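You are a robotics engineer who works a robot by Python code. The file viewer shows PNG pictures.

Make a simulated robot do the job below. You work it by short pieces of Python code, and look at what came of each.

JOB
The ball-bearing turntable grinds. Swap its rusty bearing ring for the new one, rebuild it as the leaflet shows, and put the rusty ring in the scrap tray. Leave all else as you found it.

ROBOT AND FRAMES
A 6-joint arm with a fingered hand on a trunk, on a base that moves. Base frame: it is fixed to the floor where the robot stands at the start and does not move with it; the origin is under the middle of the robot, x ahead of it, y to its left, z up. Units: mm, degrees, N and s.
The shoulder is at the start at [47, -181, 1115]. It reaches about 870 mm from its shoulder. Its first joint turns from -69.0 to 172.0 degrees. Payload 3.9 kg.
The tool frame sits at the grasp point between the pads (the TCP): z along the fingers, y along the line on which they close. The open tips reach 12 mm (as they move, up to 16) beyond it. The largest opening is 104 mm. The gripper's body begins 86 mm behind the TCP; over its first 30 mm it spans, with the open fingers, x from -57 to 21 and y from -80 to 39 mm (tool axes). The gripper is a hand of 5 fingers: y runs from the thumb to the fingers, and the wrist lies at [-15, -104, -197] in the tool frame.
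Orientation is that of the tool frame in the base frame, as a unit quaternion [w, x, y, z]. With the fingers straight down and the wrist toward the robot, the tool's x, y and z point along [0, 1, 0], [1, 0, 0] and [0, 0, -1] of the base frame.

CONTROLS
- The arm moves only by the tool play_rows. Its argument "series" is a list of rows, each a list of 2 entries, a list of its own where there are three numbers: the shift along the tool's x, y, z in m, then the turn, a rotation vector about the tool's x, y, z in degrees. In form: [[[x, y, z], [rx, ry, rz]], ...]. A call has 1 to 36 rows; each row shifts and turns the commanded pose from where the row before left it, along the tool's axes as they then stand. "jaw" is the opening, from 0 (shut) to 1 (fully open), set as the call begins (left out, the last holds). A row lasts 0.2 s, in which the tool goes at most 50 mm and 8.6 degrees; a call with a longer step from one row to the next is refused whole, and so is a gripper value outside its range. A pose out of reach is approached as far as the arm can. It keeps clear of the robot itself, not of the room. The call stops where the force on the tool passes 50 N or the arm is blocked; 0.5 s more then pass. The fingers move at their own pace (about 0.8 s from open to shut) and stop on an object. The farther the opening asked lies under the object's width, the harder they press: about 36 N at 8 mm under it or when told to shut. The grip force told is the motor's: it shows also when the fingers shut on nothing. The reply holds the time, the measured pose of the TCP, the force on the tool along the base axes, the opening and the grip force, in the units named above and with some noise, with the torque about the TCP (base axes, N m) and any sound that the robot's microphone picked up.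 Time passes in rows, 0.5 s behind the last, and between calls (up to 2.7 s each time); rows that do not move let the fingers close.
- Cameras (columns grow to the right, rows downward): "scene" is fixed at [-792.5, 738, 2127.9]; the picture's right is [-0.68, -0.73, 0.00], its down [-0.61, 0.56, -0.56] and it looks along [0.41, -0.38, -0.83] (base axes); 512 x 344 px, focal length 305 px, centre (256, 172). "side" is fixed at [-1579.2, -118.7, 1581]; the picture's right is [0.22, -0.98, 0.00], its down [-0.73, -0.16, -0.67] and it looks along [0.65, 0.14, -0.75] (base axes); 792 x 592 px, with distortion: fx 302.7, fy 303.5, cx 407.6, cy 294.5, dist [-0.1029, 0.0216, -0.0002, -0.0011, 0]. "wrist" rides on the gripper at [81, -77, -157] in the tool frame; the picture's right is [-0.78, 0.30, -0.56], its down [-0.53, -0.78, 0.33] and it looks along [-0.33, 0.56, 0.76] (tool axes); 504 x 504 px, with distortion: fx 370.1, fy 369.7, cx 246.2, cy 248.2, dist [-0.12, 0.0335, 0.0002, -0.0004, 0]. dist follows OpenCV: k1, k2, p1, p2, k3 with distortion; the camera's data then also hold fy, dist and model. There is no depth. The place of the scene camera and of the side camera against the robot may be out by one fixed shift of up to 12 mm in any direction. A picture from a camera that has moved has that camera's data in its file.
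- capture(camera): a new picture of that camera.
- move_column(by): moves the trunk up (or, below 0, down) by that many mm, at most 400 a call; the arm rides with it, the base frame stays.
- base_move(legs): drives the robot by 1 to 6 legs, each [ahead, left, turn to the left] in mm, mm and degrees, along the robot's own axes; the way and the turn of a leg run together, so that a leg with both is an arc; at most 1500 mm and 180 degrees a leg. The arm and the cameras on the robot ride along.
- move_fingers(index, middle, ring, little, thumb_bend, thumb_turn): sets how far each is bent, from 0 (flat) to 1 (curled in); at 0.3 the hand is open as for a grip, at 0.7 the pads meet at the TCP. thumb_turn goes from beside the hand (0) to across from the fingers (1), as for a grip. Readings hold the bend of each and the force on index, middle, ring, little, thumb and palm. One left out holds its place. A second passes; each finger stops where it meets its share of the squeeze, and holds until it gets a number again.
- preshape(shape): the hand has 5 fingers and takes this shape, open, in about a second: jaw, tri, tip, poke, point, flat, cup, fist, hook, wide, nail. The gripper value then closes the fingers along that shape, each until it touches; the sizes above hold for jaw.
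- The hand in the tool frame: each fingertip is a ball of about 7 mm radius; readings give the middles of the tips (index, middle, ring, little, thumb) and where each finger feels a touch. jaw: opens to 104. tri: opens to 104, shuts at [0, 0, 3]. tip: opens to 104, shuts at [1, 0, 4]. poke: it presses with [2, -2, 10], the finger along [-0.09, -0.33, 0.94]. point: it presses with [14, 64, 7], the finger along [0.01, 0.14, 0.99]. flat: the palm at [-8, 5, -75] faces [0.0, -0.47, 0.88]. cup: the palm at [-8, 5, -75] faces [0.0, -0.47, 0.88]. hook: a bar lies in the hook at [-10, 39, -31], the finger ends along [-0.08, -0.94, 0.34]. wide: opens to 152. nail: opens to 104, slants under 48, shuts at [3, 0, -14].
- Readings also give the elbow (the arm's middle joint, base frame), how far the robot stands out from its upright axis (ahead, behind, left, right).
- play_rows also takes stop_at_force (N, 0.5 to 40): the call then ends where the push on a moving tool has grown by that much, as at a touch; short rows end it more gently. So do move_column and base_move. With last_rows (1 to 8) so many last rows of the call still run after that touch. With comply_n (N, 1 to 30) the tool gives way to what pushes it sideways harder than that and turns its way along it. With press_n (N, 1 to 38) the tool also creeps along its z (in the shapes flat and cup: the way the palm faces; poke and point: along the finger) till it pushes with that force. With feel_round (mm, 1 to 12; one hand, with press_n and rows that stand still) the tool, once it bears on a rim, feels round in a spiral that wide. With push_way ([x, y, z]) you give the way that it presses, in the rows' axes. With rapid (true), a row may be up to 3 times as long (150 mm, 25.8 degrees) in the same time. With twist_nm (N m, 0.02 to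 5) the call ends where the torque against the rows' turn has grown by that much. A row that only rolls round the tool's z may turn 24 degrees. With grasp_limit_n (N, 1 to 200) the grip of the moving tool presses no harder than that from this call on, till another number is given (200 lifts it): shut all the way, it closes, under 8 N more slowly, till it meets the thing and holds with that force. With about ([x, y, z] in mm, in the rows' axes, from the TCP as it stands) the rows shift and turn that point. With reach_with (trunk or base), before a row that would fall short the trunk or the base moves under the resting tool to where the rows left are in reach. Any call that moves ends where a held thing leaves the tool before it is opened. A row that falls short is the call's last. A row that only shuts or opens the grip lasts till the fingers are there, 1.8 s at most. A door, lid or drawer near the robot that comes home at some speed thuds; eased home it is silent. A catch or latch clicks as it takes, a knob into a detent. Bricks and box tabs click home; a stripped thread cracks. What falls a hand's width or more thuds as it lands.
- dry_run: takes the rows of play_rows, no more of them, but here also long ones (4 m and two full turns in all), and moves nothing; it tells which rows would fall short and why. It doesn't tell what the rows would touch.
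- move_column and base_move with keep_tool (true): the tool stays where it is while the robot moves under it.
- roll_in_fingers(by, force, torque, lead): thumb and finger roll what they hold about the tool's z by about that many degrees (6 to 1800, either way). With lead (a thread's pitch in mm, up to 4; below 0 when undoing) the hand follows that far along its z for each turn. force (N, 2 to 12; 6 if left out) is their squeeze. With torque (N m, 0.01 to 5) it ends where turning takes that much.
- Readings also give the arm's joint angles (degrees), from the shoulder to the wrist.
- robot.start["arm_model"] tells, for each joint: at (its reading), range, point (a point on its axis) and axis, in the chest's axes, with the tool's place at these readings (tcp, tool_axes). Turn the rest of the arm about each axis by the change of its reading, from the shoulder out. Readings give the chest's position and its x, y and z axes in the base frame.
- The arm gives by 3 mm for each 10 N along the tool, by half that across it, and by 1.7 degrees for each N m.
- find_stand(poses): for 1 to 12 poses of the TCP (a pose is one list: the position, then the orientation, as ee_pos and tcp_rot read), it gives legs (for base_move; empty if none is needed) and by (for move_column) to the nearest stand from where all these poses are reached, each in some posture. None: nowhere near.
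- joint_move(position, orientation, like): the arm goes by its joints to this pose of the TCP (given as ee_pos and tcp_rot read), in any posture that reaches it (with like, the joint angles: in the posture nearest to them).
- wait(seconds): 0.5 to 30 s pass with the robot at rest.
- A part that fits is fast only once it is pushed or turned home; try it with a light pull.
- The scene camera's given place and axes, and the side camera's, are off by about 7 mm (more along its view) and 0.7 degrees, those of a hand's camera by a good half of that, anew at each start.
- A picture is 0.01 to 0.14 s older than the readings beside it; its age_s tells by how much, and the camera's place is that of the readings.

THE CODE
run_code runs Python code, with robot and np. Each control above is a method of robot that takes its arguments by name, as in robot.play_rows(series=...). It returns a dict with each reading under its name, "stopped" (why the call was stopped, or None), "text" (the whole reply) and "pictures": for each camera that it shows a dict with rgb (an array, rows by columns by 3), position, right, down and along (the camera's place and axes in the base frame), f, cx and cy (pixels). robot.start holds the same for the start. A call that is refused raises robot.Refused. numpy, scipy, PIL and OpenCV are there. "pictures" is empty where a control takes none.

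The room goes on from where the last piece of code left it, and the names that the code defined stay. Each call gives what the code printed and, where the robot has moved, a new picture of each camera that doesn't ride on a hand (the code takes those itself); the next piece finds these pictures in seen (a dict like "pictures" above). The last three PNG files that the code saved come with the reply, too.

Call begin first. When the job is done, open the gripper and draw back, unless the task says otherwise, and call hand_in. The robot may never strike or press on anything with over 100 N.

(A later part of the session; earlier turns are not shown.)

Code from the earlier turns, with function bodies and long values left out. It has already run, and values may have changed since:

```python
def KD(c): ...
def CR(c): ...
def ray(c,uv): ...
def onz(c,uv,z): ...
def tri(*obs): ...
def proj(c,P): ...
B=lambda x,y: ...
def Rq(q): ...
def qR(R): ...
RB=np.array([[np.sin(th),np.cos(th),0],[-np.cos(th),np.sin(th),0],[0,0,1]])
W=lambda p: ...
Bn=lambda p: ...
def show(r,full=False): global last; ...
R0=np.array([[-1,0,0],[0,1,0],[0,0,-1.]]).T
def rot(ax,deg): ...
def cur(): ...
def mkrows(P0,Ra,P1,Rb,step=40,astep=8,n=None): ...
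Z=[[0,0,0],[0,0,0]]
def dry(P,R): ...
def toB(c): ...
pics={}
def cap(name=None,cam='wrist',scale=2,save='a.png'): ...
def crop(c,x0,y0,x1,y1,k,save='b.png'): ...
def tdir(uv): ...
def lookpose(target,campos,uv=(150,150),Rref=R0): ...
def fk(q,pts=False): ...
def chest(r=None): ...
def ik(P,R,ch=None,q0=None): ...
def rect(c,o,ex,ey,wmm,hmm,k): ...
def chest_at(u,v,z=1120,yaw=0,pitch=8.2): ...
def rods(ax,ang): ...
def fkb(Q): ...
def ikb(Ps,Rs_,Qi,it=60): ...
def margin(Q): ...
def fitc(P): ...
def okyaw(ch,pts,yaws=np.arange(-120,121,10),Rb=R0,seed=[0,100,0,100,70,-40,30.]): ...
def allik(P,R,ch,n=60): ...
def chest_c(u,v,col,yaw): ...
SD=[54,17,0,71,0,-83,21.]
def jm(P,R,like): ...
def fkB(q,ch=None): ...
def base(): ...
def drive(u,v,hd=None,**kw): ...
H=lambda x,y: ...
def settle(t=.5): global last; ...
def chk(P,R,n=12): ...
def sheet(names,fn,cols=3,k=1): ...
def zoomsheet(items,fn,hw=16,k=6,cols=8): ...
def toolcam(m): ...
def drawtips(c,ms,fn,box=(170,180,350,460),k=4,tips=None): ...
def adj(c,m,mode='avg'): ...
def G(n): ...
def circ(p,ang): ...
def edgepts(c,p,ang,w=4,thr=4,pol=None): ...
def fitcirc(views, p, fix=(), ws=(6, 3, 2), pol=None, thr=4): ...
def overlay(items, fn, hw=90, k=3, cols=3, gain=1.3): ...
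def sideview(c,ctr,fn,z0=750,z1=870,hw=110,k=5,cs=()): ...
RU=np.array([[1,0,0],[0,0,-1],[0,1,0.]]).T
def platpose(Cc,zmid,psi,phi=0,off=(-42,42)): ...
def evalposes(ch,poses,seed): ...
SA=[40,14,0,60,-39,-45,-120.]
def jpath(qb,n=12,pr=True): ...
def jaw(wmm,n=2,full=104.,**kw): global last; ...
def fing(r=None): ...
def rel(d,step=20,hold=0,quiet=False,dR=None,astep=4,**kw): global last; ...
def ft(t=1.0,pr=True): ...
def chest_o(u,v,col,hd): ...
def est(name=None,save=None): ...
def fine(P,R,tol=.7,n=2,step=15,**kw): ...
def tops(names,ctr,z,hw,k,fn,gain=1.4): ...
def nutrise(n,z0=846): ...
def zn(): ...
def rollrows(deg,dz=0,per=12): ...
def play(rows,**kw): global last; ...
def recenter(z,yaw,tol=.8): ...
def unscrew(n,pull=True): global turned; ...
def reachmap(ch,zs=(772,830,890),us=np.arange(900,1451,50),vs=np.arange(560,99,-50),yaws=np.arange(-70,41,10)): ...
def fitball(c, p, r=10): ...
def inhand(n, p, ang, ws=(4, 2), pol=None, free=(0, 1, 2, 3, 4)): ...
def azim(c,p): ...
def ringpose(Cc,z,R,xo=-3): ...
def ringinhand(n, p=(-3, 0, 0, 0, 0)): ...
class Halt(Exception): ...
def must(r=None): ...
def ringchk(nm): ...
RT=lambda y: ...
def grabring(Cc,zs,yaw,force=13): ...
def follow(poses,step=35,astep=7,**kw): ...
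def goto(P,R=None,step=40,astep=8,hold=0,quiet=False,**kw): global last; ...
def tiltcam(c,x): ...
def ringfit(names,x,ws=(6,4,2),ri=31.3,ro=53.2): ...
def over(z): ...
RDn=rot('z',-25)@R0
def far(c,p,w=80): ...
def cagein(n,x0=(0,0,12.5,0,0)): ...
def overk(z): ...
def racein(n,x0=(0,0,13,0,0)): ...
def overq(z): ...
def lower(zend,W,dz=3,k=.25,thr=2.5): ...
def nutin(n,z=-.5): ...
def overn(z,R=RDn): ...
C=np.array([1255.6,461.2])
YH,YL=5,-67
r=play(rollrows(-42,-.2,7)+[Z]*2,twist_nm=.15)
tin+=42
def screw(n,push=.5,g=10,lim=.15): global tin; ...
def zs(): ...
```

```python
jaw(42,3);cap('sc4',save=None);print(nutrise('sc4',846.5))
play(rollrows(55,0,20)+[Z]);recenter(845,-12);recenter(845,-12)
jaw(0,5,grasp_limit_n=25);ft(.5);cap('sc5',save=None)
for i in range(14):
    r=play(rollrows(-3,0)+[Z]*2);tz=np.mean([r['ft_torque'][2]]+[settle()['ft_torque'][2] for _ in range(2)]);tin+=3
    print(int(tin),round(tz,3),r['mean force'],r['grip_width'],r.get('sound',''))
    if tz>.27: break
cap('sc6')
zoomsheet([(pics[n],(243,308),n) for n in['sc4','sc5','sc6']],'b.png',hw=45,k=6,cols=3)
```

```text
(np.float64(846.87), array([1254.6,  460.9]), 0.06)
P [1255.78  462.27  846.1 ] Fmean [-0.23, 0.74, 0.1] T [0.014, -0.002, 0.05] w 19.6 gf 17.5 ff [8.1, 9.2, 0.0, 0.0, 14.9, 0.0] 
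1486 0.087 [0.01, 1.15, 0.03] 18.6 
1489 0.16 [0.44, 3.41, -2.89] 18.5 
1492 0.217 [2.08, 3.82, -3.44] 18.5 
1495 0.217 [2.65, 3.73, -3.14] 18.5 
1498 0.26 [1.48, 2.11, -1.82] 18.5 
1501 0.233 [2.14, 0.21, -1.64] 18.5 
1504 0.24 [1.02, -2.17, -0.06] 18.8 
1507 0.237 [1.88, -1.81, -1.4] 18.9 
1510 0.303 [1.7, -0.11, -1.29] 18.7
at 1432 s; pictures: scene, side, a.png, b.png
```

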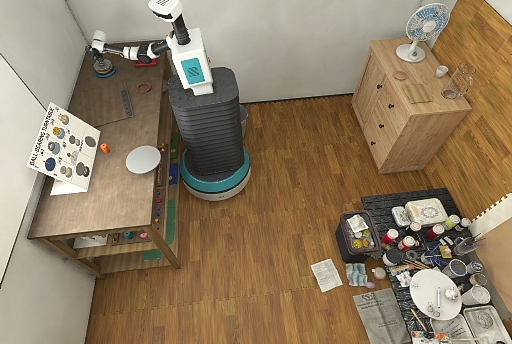

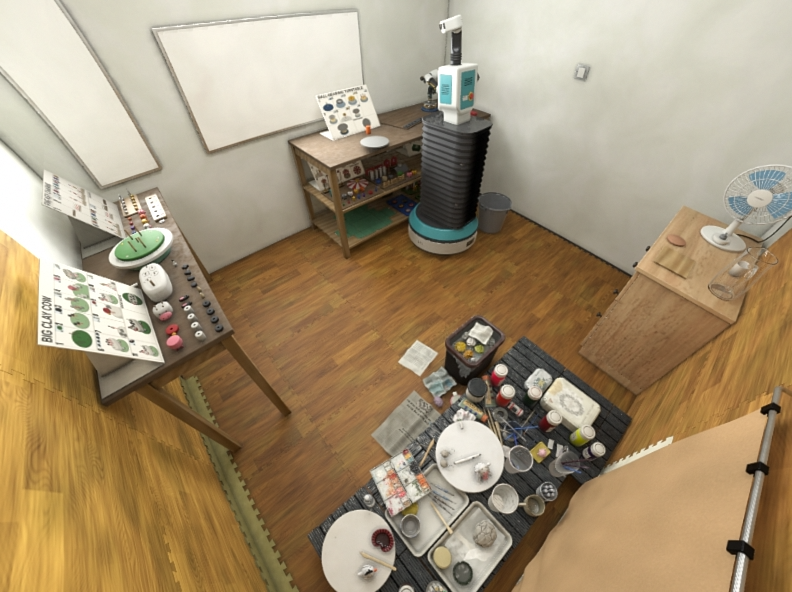

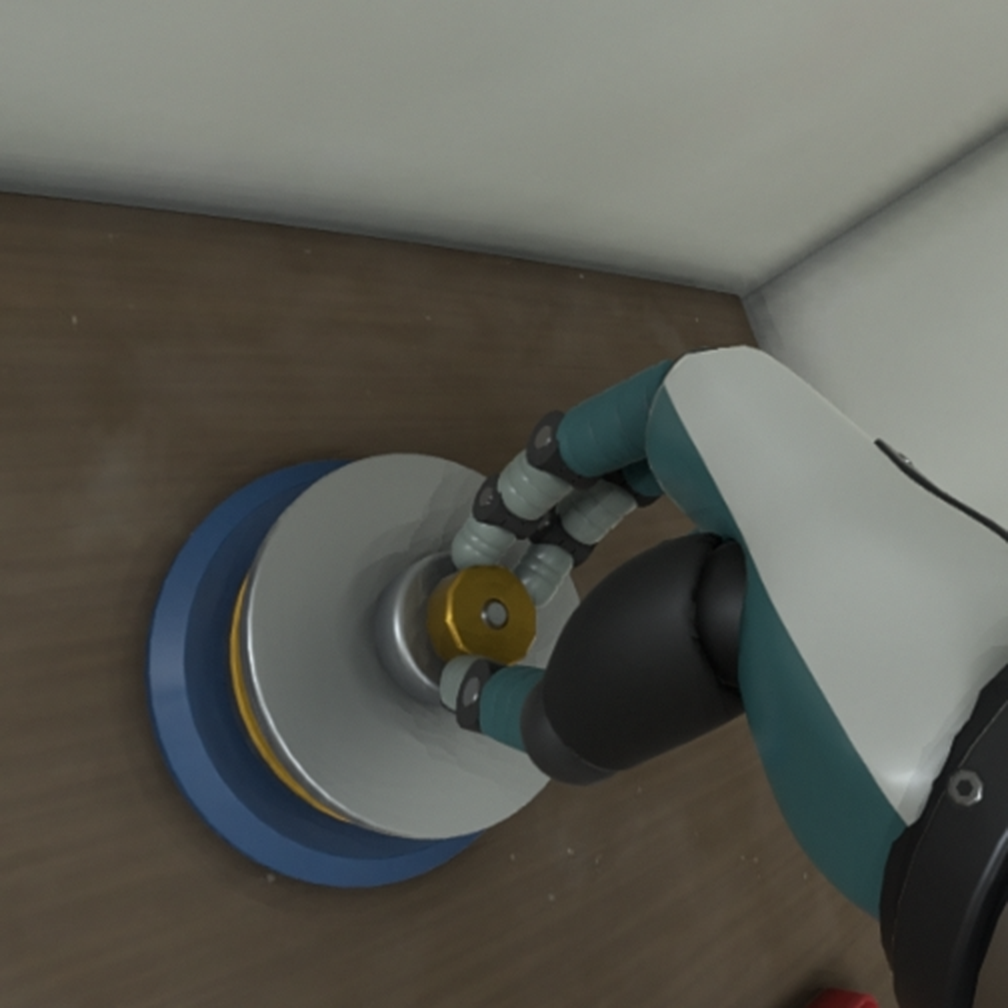

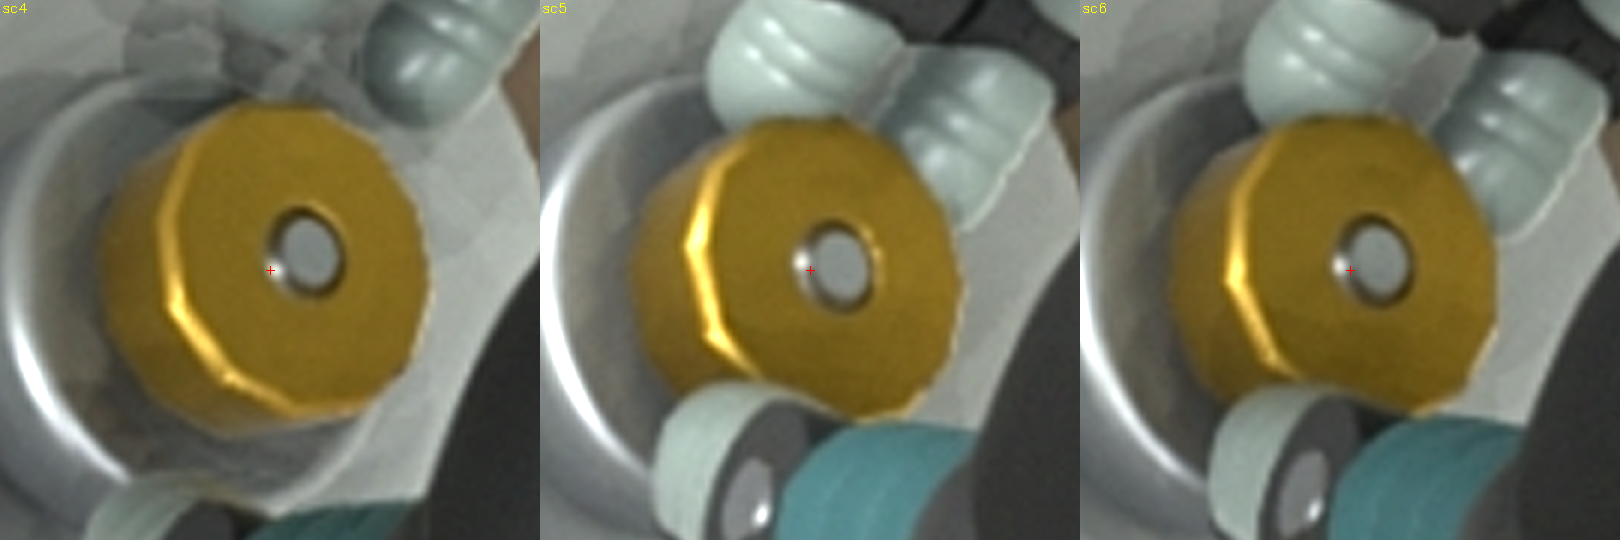

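```python
play(rollrows(3,0)+[Z]);ft(.5)
play([[[0,0,-.001],[0,0,0]]]*2+[Z]*2);ft(.5);play([[[0,0,.002],[0,0,0]]])
jaw(42,3)
fine([*C,845],RDn,n=1);cap('sc7',save=None)
for n in ['c1','c2','c3','c4','g1','g2','g3','g4','c4b','g5','g6','g7','g8','n0','n1','sc7']:
    P,R=pics[n]['tool']
    try: print(n,P.round(1),round(np.degrees(np.arctan2(-R[0,1],R[1,1]))),nutrise(n,846.5))
    except Exception as e: print(n,P,e)
zoomsheet([(pics[n],proj(G(n),[*C,846])[0],n) for n in['g1','g2','g3','g4','g5','sc7']],'b.png',hw=40,k=6,cols=3)
```

```text
P [1255.7   461.71  844.7 ] Fmean [3.36, 0.14, -2.31] T [0.044, 0.007, 0.25] w 18.8 gf 25.0 ff [17.4, 14.0, 0.0, 0.0, 23.2, 0.0] 
P [1253.95  460.2   845.7 ] Fmean [0.28, -1.76, -4.37] T [0.036, 0.001, 0.18] w 17.7 gf 24.7 ff [13.7, 8.7, 0.0, 0.0, 23.4, 0.0] 
fine: err [ 0.69 -0.15 -0.04] [ 0.   -0.31  0.26]
c1 [1242.   390.2  880.3] -25 (np.float64(846.91), array([1254.7,  459.3]), 0.2)
c2 [1248.4  402.4  869. ] -55 (np.float64(847.39), array([1254.5,  460.1]), 0.2)
c3 [1280.4  419.9  879.9] 5 (np.float64(847.06), array([1255.1,  460.4]), 0.05)
c4 [1228.4  389.5  850.2] -35 (np.float64(846.09), array([1254.9,  460.5]), 0.19)
g1 [1255.6  460.5  844.7] -25 (np.float64(847.7), array([1254.4,  461. ]), 0.22)
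g2 [1255.8  460.7  844.6] -25 (np.float64(847.53), array([1254.5,  461. ]), 0.22)
g3 [1255.   461.2  846.4] -25 (np.float64(847.1), array([1255.7,  461.1]), 0.21)
g4 [1255.6  461.7  845.7] -2 (np.float64(847.26), array([1255. ,  461.7]), 0.21)
c4b [1228.9  388.9  850.7] -35 (np.float64(846.04), array([1254. ,  459.5]), 0.23)
g5 [1255.6  459.5  844.6] -25 (np.float64(847.1), array([1256. ,  460.8]), 0.07)
g6 [1254.5  460.6  844.8] -25 (np.float64(847.67), array([1254.1,  460.8]), 0.21)
g7 [1255.   461.2  844.1] -62 (np.float64(847.06), array([1254.4,  460.9]), 0.21)
g8 [1253.8  460.7  843.4] -6 (np.float64(847.86), array([1254.1,  460.7]), 0.2)
n0 [1256.2  460.6  844.8] -25 (np.float64(847.72), array([1255.7,  460.8]), 0.21)
n1 [1254.2  461.7  846.4] -15 (np.float64(848.42), array([1255.9,  461.2]), 0.24)
sc7 [1256.4  461.7  845.3] -25 (np.float64(846.95), array([1250.5,  462.5]), 0.23)
at 1439 s; pictures: scene, side, b.png
```

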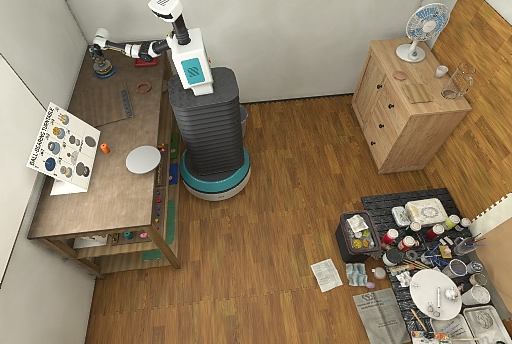

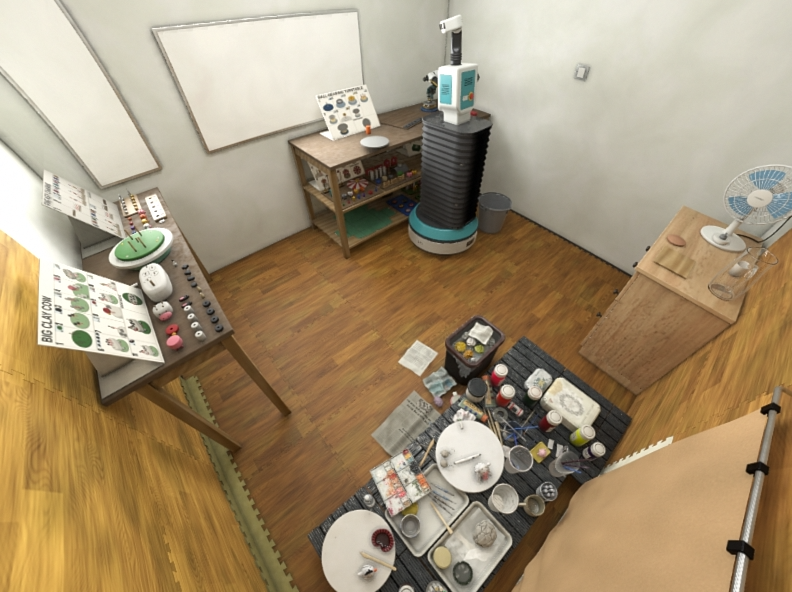

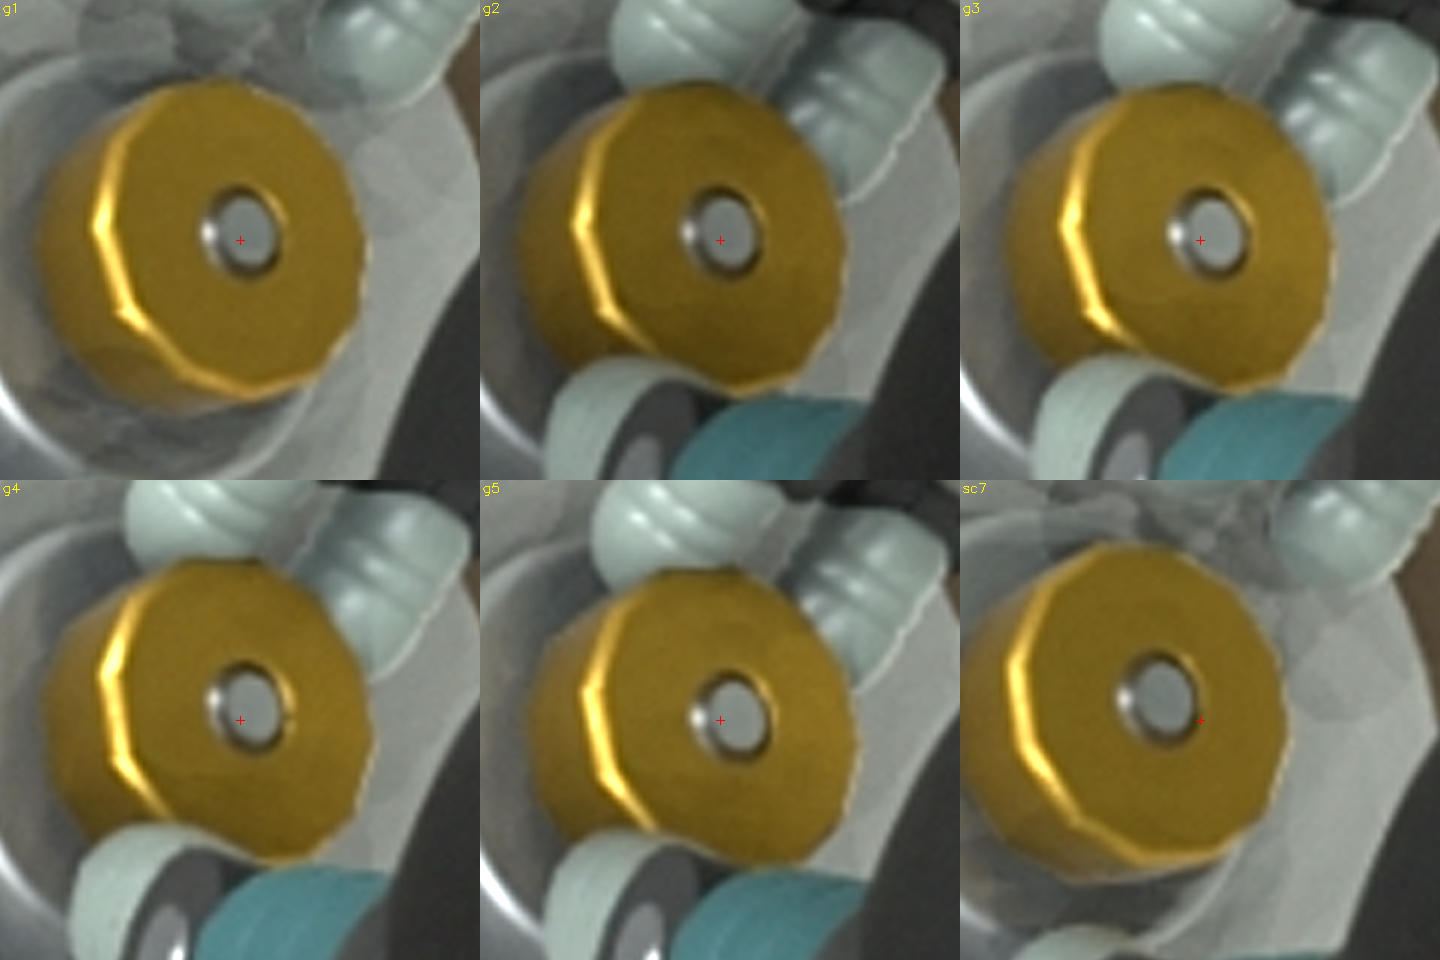

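```python
C=np.array([1251.3,462.6])
fine([*C,845.5],rot('z',-15)@R0,n=2);cap('sc8',save=None);print(nutrise('sc8',846.5))
def nutang(n):
    c=G(n);az=np.degrees(np.arctan2(C[1]-c['position'][1],C[0]-c['position'][0]))
    nt,_,_=fitcirc([(c,az+np.arange(-95,-15,3.)),(c,az+np.arange(35,85,3.))],[*C,846.5,13.9],fix=(2,3),ws=(9,5,3,2),pol=(-1,0,1))
    return nt
jaw(0,7,grasp_limit_n=25);ft(.5)
for i in range(8):
    play([[[0,0,.0008],[0,0,0]]]+[Z]);F=ft(.5,False)
    if F[2]>8: break
print(F,cur()[0]);cap('sc9',save=None)
for i in range(8):
    r=play(rollrows(-2.5,0)+[Z]*2);tz=np.mean([r['ft_torque'][2]]+[settle()['ft_torque'][2] for _ in range(2)])
    print(2.5*(i+1),round(tz,3),r['mean force'],r['grip_width'],r.get('sound',''))
    if tz>.34: break
cap('sc10')
zoomsheet([(pics[n],(243,308),n) for n in['sc8','sc9','sc10']],'b.png',hw=45,k=6,cols=3)
```

```text
fine: err [-2.02 -1.2   0.68] [0.34 0.21 0.2 ]
(np.float64(846.79), array([1249. ,  462.5]), 0.22)
P [1248.58  461.13  846.6 ] Fmean [-1.65, -1.07, 0.45] T [0.01, 0.02, 0.0] w 19.4 gf 24.8 ff [11.8, 10.3, 0.1, 0.1, 23.8, 0.0] 
[-2.47 -1.41  7.34] [1251.49  461.38  845.1 ]
2.5 -0.03 [-3.2, 0.08, 7.03] 19.5 
5.0 0.07 [-3.56, 0.28, 7.6] 19.5 
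7.5 0.127 [-4.11, 0.64, 7.58] 19.1 
10.0 0.267 [-3.56, 0.91, 7.19] 19.4 
12.5 0.303 [-4.15, 0.93, 6.59] 19.4 
15.0 0.297 [-3.6, 0.97, 5.77] 19.6 
17.5 0.313 [-3.15, 0.84, 5.41] 19.6 
20.0 0.353 [-2.12, 1.96, 5.22] 19.5
at 1469 s; pictures: scene, side, a.png, b.png
```

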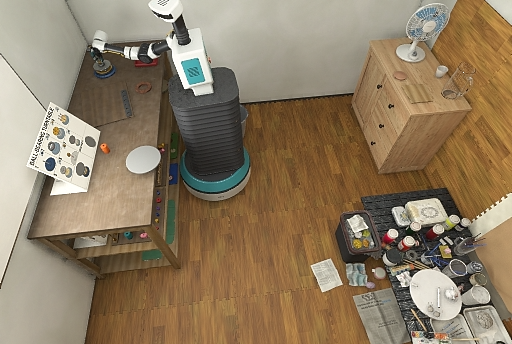

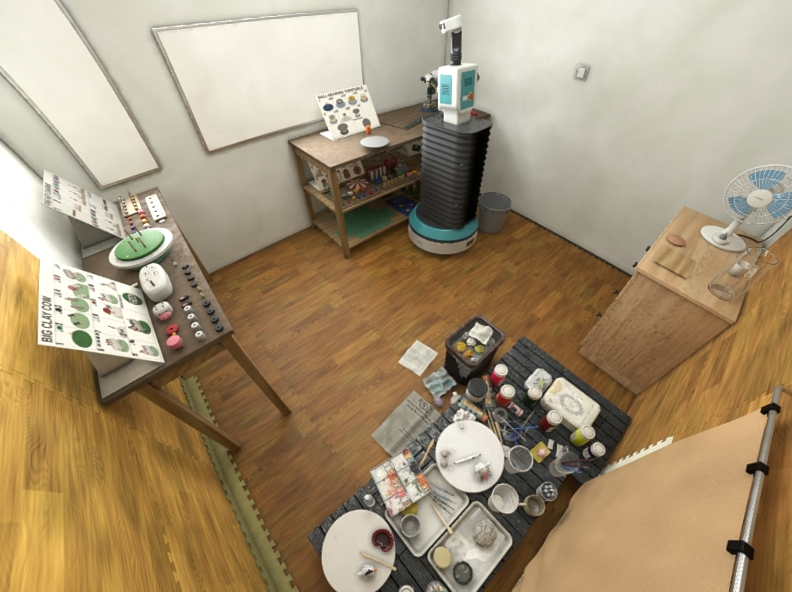

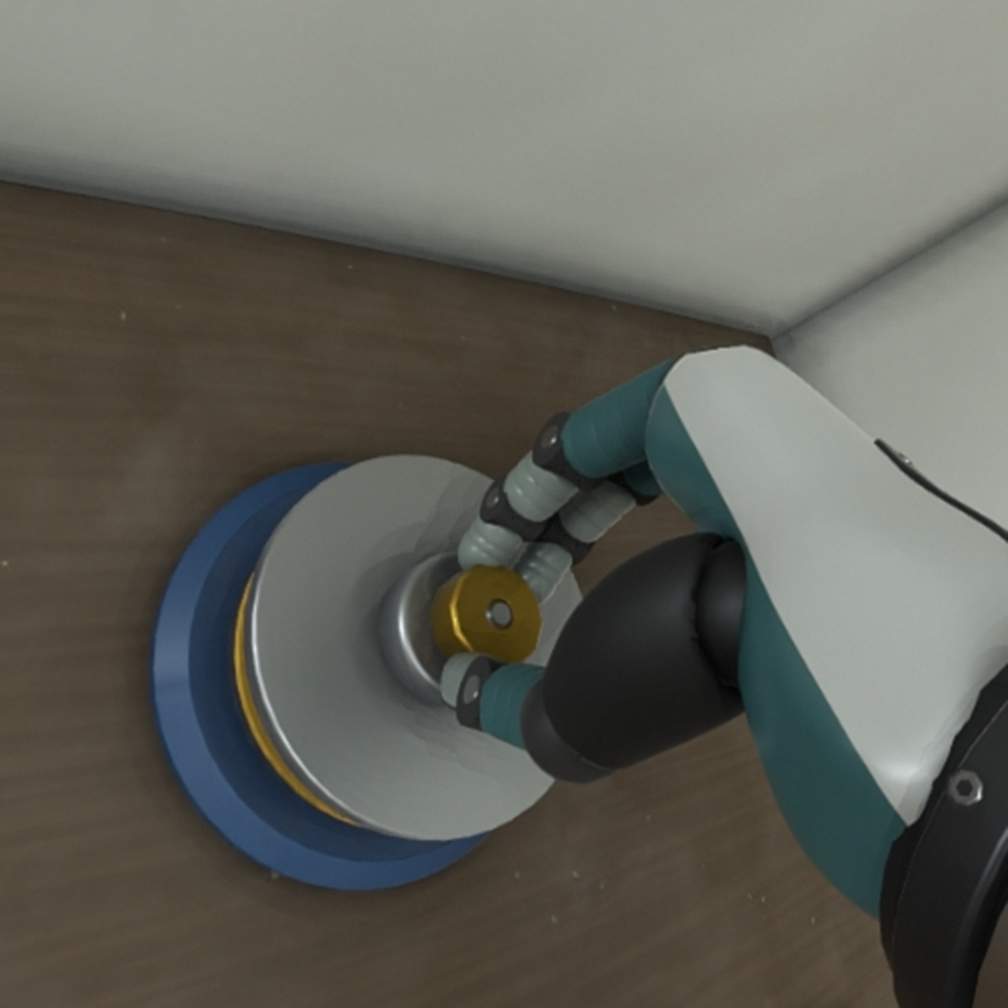

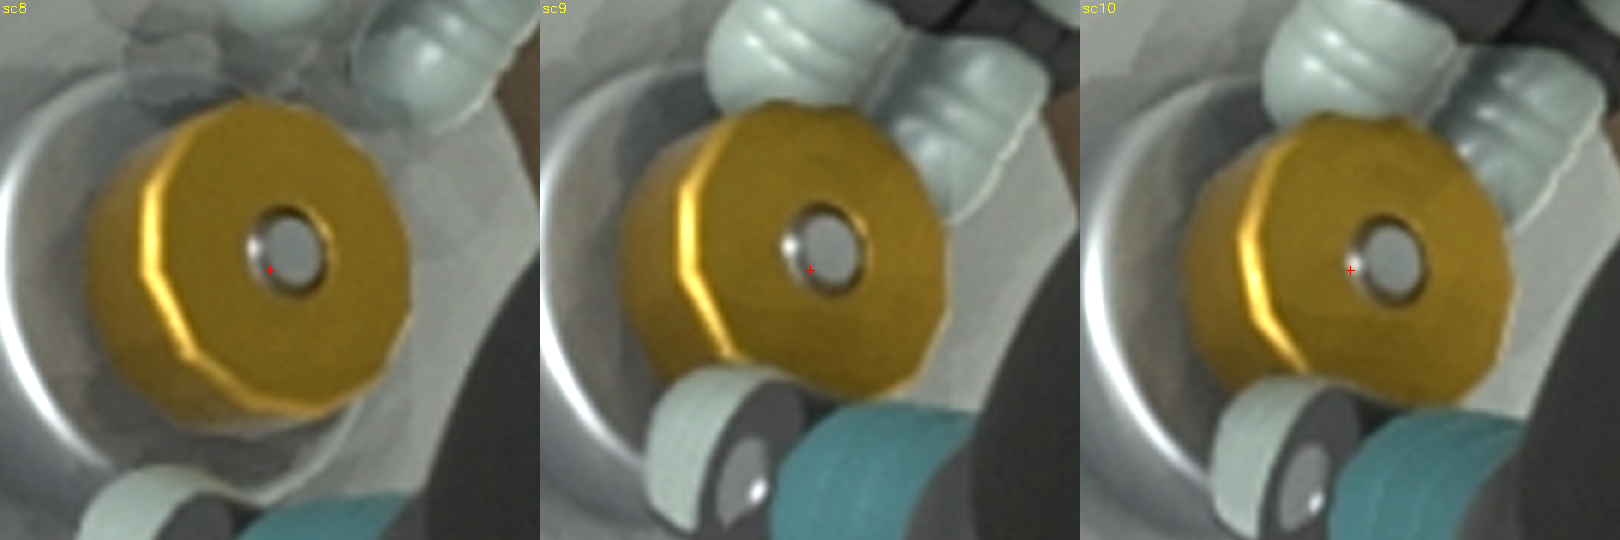

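```python
play([[[0,0,-.0008],[0,0,3]]]*3+[Z]);ft(.5)
jaw(44,4);ft(.5)
rel([0,0,35],step=6,quiet=True);must()
ns=[]
for P,y in [([1280,425,880],5),([1270,420,875],-25),([1248,402,869],-55),([1228,389,850],-35)]:
    goto(P,rot('z',y)@R0,step=15,quiet=True);must();settle();n='tt%d'%len(ns);cap(n,save=None);ns.append(n)
    c=G(n);print(n,fitcirc([(c,far(c,C,110))],[*C,817.5,57.1],pol=(-1,-1,-1),fix=(2,3)),nutrise(n,846.5))
for n in ['c1','c2','c3','c4']:
    c=G(n);print(n,fitcirc([(c,far(c,C,110))],[1255,460,817.5,57.1],pol=(-1,-1,-1),fix=(2,3)))
sheet(['tt0','tt2','tt3','c3','c2','c4'],'a.png',cols=3,k=1.1)
```

```text
P [1248.4   464.45  845.  ] Fmean [-3.73, -0.01, 3.28] T [0.034, -0.013, 0.45] w 18.4 gf 24.8 ff [19.7, 12.7, 0.1, 0.0, 27.3, 0.0] 
P [1248.78  464.61  844.8 ] Fmean [-0.21, 0.08, 0.1] T [-0.013, -0.034, 0.05] w 44.6 gf 0.1 ff [0.1, 0.0, 0.0, 0.1, 0.1, 0.0] 
tt0 (array([1250.63,  461.84,  817.5 ,   57.1 ]), 0.06, 69) (np.float64(846.53), array([1250.6,  461.8]), 0.06)
tt1 (array([1250.5 ,  461.96,  817.5 ,   57.1 ]), 0.05, 70) (np.float64(847.17), array([1250.5,  462. ]), 0.21)
tt2 (array([1249.43,  462.22,  817.5 ,   57.1 ]), 0.12, 71) (np.float64(847.24), array([1249.5,  462.2]), 0.17)
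tt3 (array([1248.66,  461.02,  817.5 ,   57.1 ]), 0.08, 53) (np.float64(846.35), array([1248.8,  461. ]), 0.11)
c1 (array([1254.64,  459.27,  817.5 ,   57.1 ]), 0.08, 72)
c2 (array([1254.45,  460.05,  817.5 ,   57.1 ]), 0.08, 74)
c3 (array([1255.04,  460.39,  817.5 ,   57.1 ]), 0.06, 74)
c4 (array([1254.87,  460.47,  817.5 ,   57.1 ]), 0.21, 62)
at 1482 s; pictures: scene, side, a.png
```

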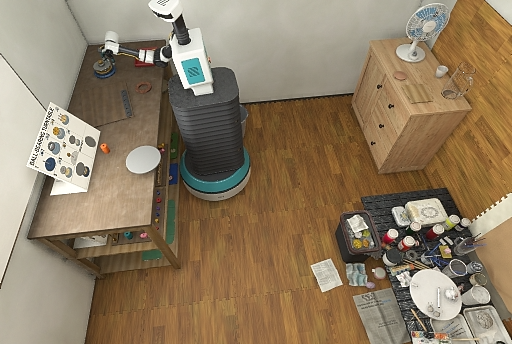

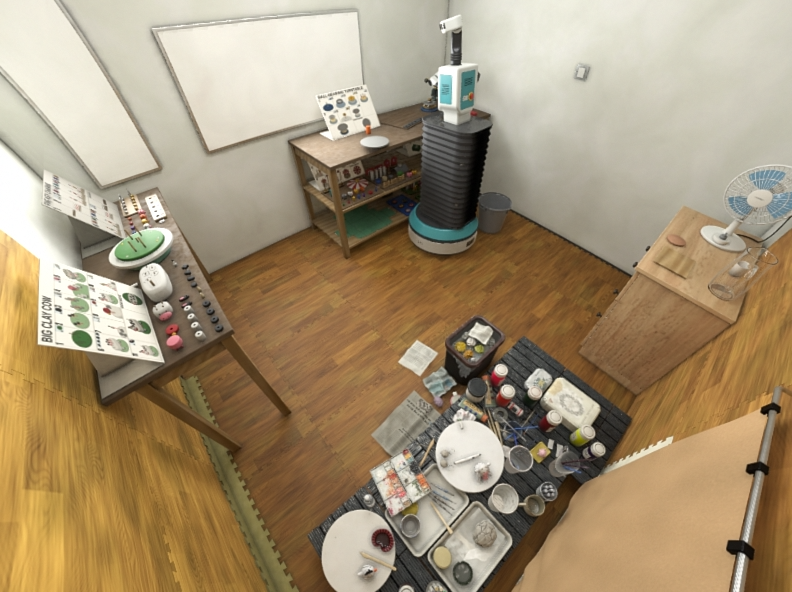

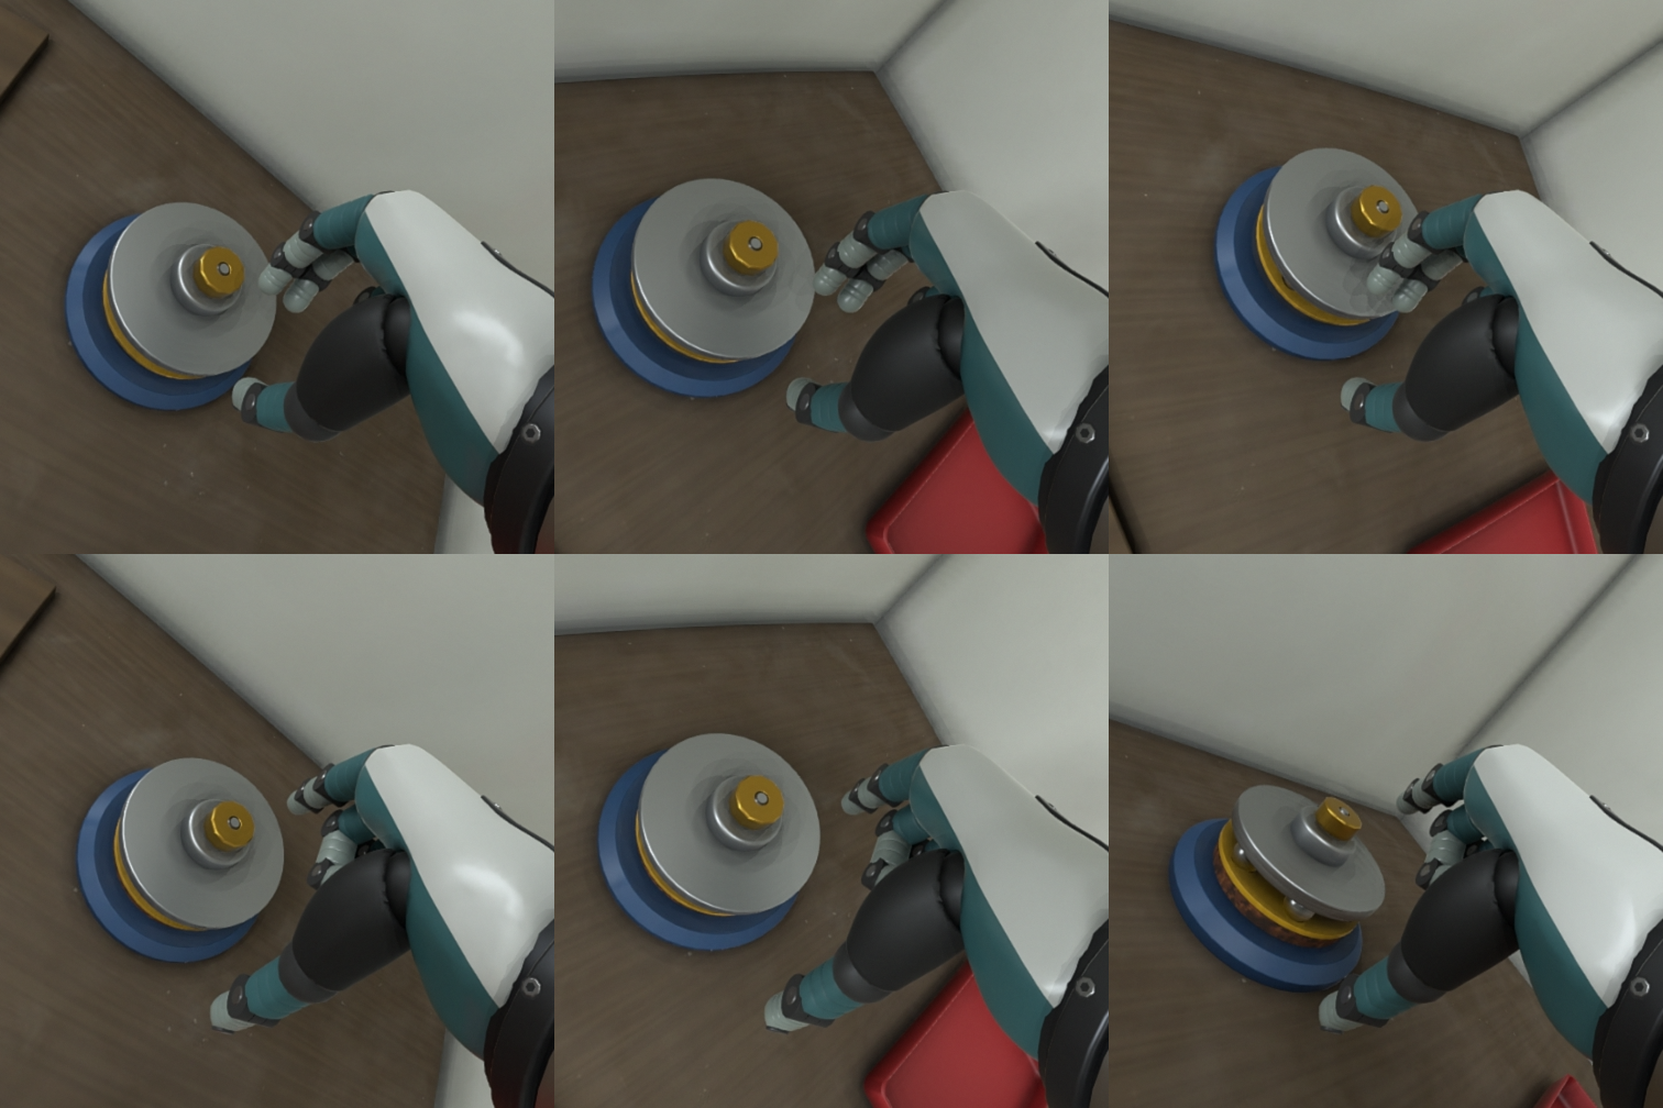

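```python
C=np.array([1250.6,461.9])
P4,R4=pics['c4']['tool'];print(P4,R4,chk(P4+[-5,0,5],R4))
goto([1222,380,870],rot('z',-35)@R0,step=15,quiet=True)
goto(P4+[-5,0,5],R4,step=15,astep=5,quiet=True,stop_at_force=4);must();settle();cap('tt4',save='a.png',scale=3)
for n in ['pu%d'%i for i in range(1,12)]+['pk1','pk2','pk3']:
    P,R=pics[n]['tool'];print(n,P.round(1),R[:,2].round(2),R[:,1].round(2))
sheet(['pu%d'%i for i in range(1,12)]+['pk1','pk2','pk3'],'b.png',cols=4,k=.9)
print(RU,SD,SA)
```

```text
[1228.37  389.46  850.2 ] [[-0.82  0.47  0.33]
 [ 0.57  0.67  0.47]
 [-0.    0.57 -0.82]] (array([ 16.17,  27.16,   0.  ,  90.5 , -27.33, -49.63,  56.94]), array([ 0. , 34.9, 74.1]), array([1100.52,  -77.92,  875.06]))
pu1 [1098.6  259.6  969.4] [0.57 0.82 0.  ] [-0.  0. -1.]
pu2 [1118.2  302.8  970.5] [0.57 0.82 0.  ] [-0.  0. -1.]
pu3 [1200.5  330.6  850.8] [0.63 0.76 0.17] [ 0.11  0.13 -0.99]
pu4 [1252.5  390.1  850.2] [0.64 0.75 0.17] [ 0.11  0.13 -0.98]
pu5 [1252.9  389.   853.6] [0.64 0.75 0.17] [ 0.11  0.13 -0.98]
pu6 [1251.4  390.   860.2] [0.64 0.75 0.17] [ 0.11  0.13 -0.99]
pu7 [1250.7  388.7  915.5] [0.64 0.75 0.17] [ 0.11  0.13 -0.99]
pu8 [1193.1  319.6  926.1] [0.64 0.75 0.17] [ 0.11  0.13 -0.99]
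pu9 [1050.8  201.1  926. ] [0.64 0.75 0.17] [ 0.11  0.13 -0.99]
pu10 [453.1  68.1 925.8] [0.34 0.93 0.17] [ 0.06  0.16 -0.99]
pu11 [432.   44.  812.7] [0.17 0.97 0.18] [ 0.03  0.17 -0.98]
pk1 [433.8  40.7 793.1] [0.17 0.97 0.17] [ 0.03  0.17 -0.99]
pk2 [416.7 -47.6 791.9] [0.17 0.97 0.17] [ 0.03  0.17 -0.98]
pk3 [413.  -46.5 916.3] [0.17 0.97 0.17] [ 0.03  0.17 -0.98]
[[ 1.  0.  0.]
 [ 0.  0.  1.]
 [ 0. -1.  0.]] [54, 17, 0, 71, 0, -83, 21.0] [40, 14, 0, 60, -39, -45, -120.0]
at 1486 s; pictures: scene, side, a.png, b.png
```

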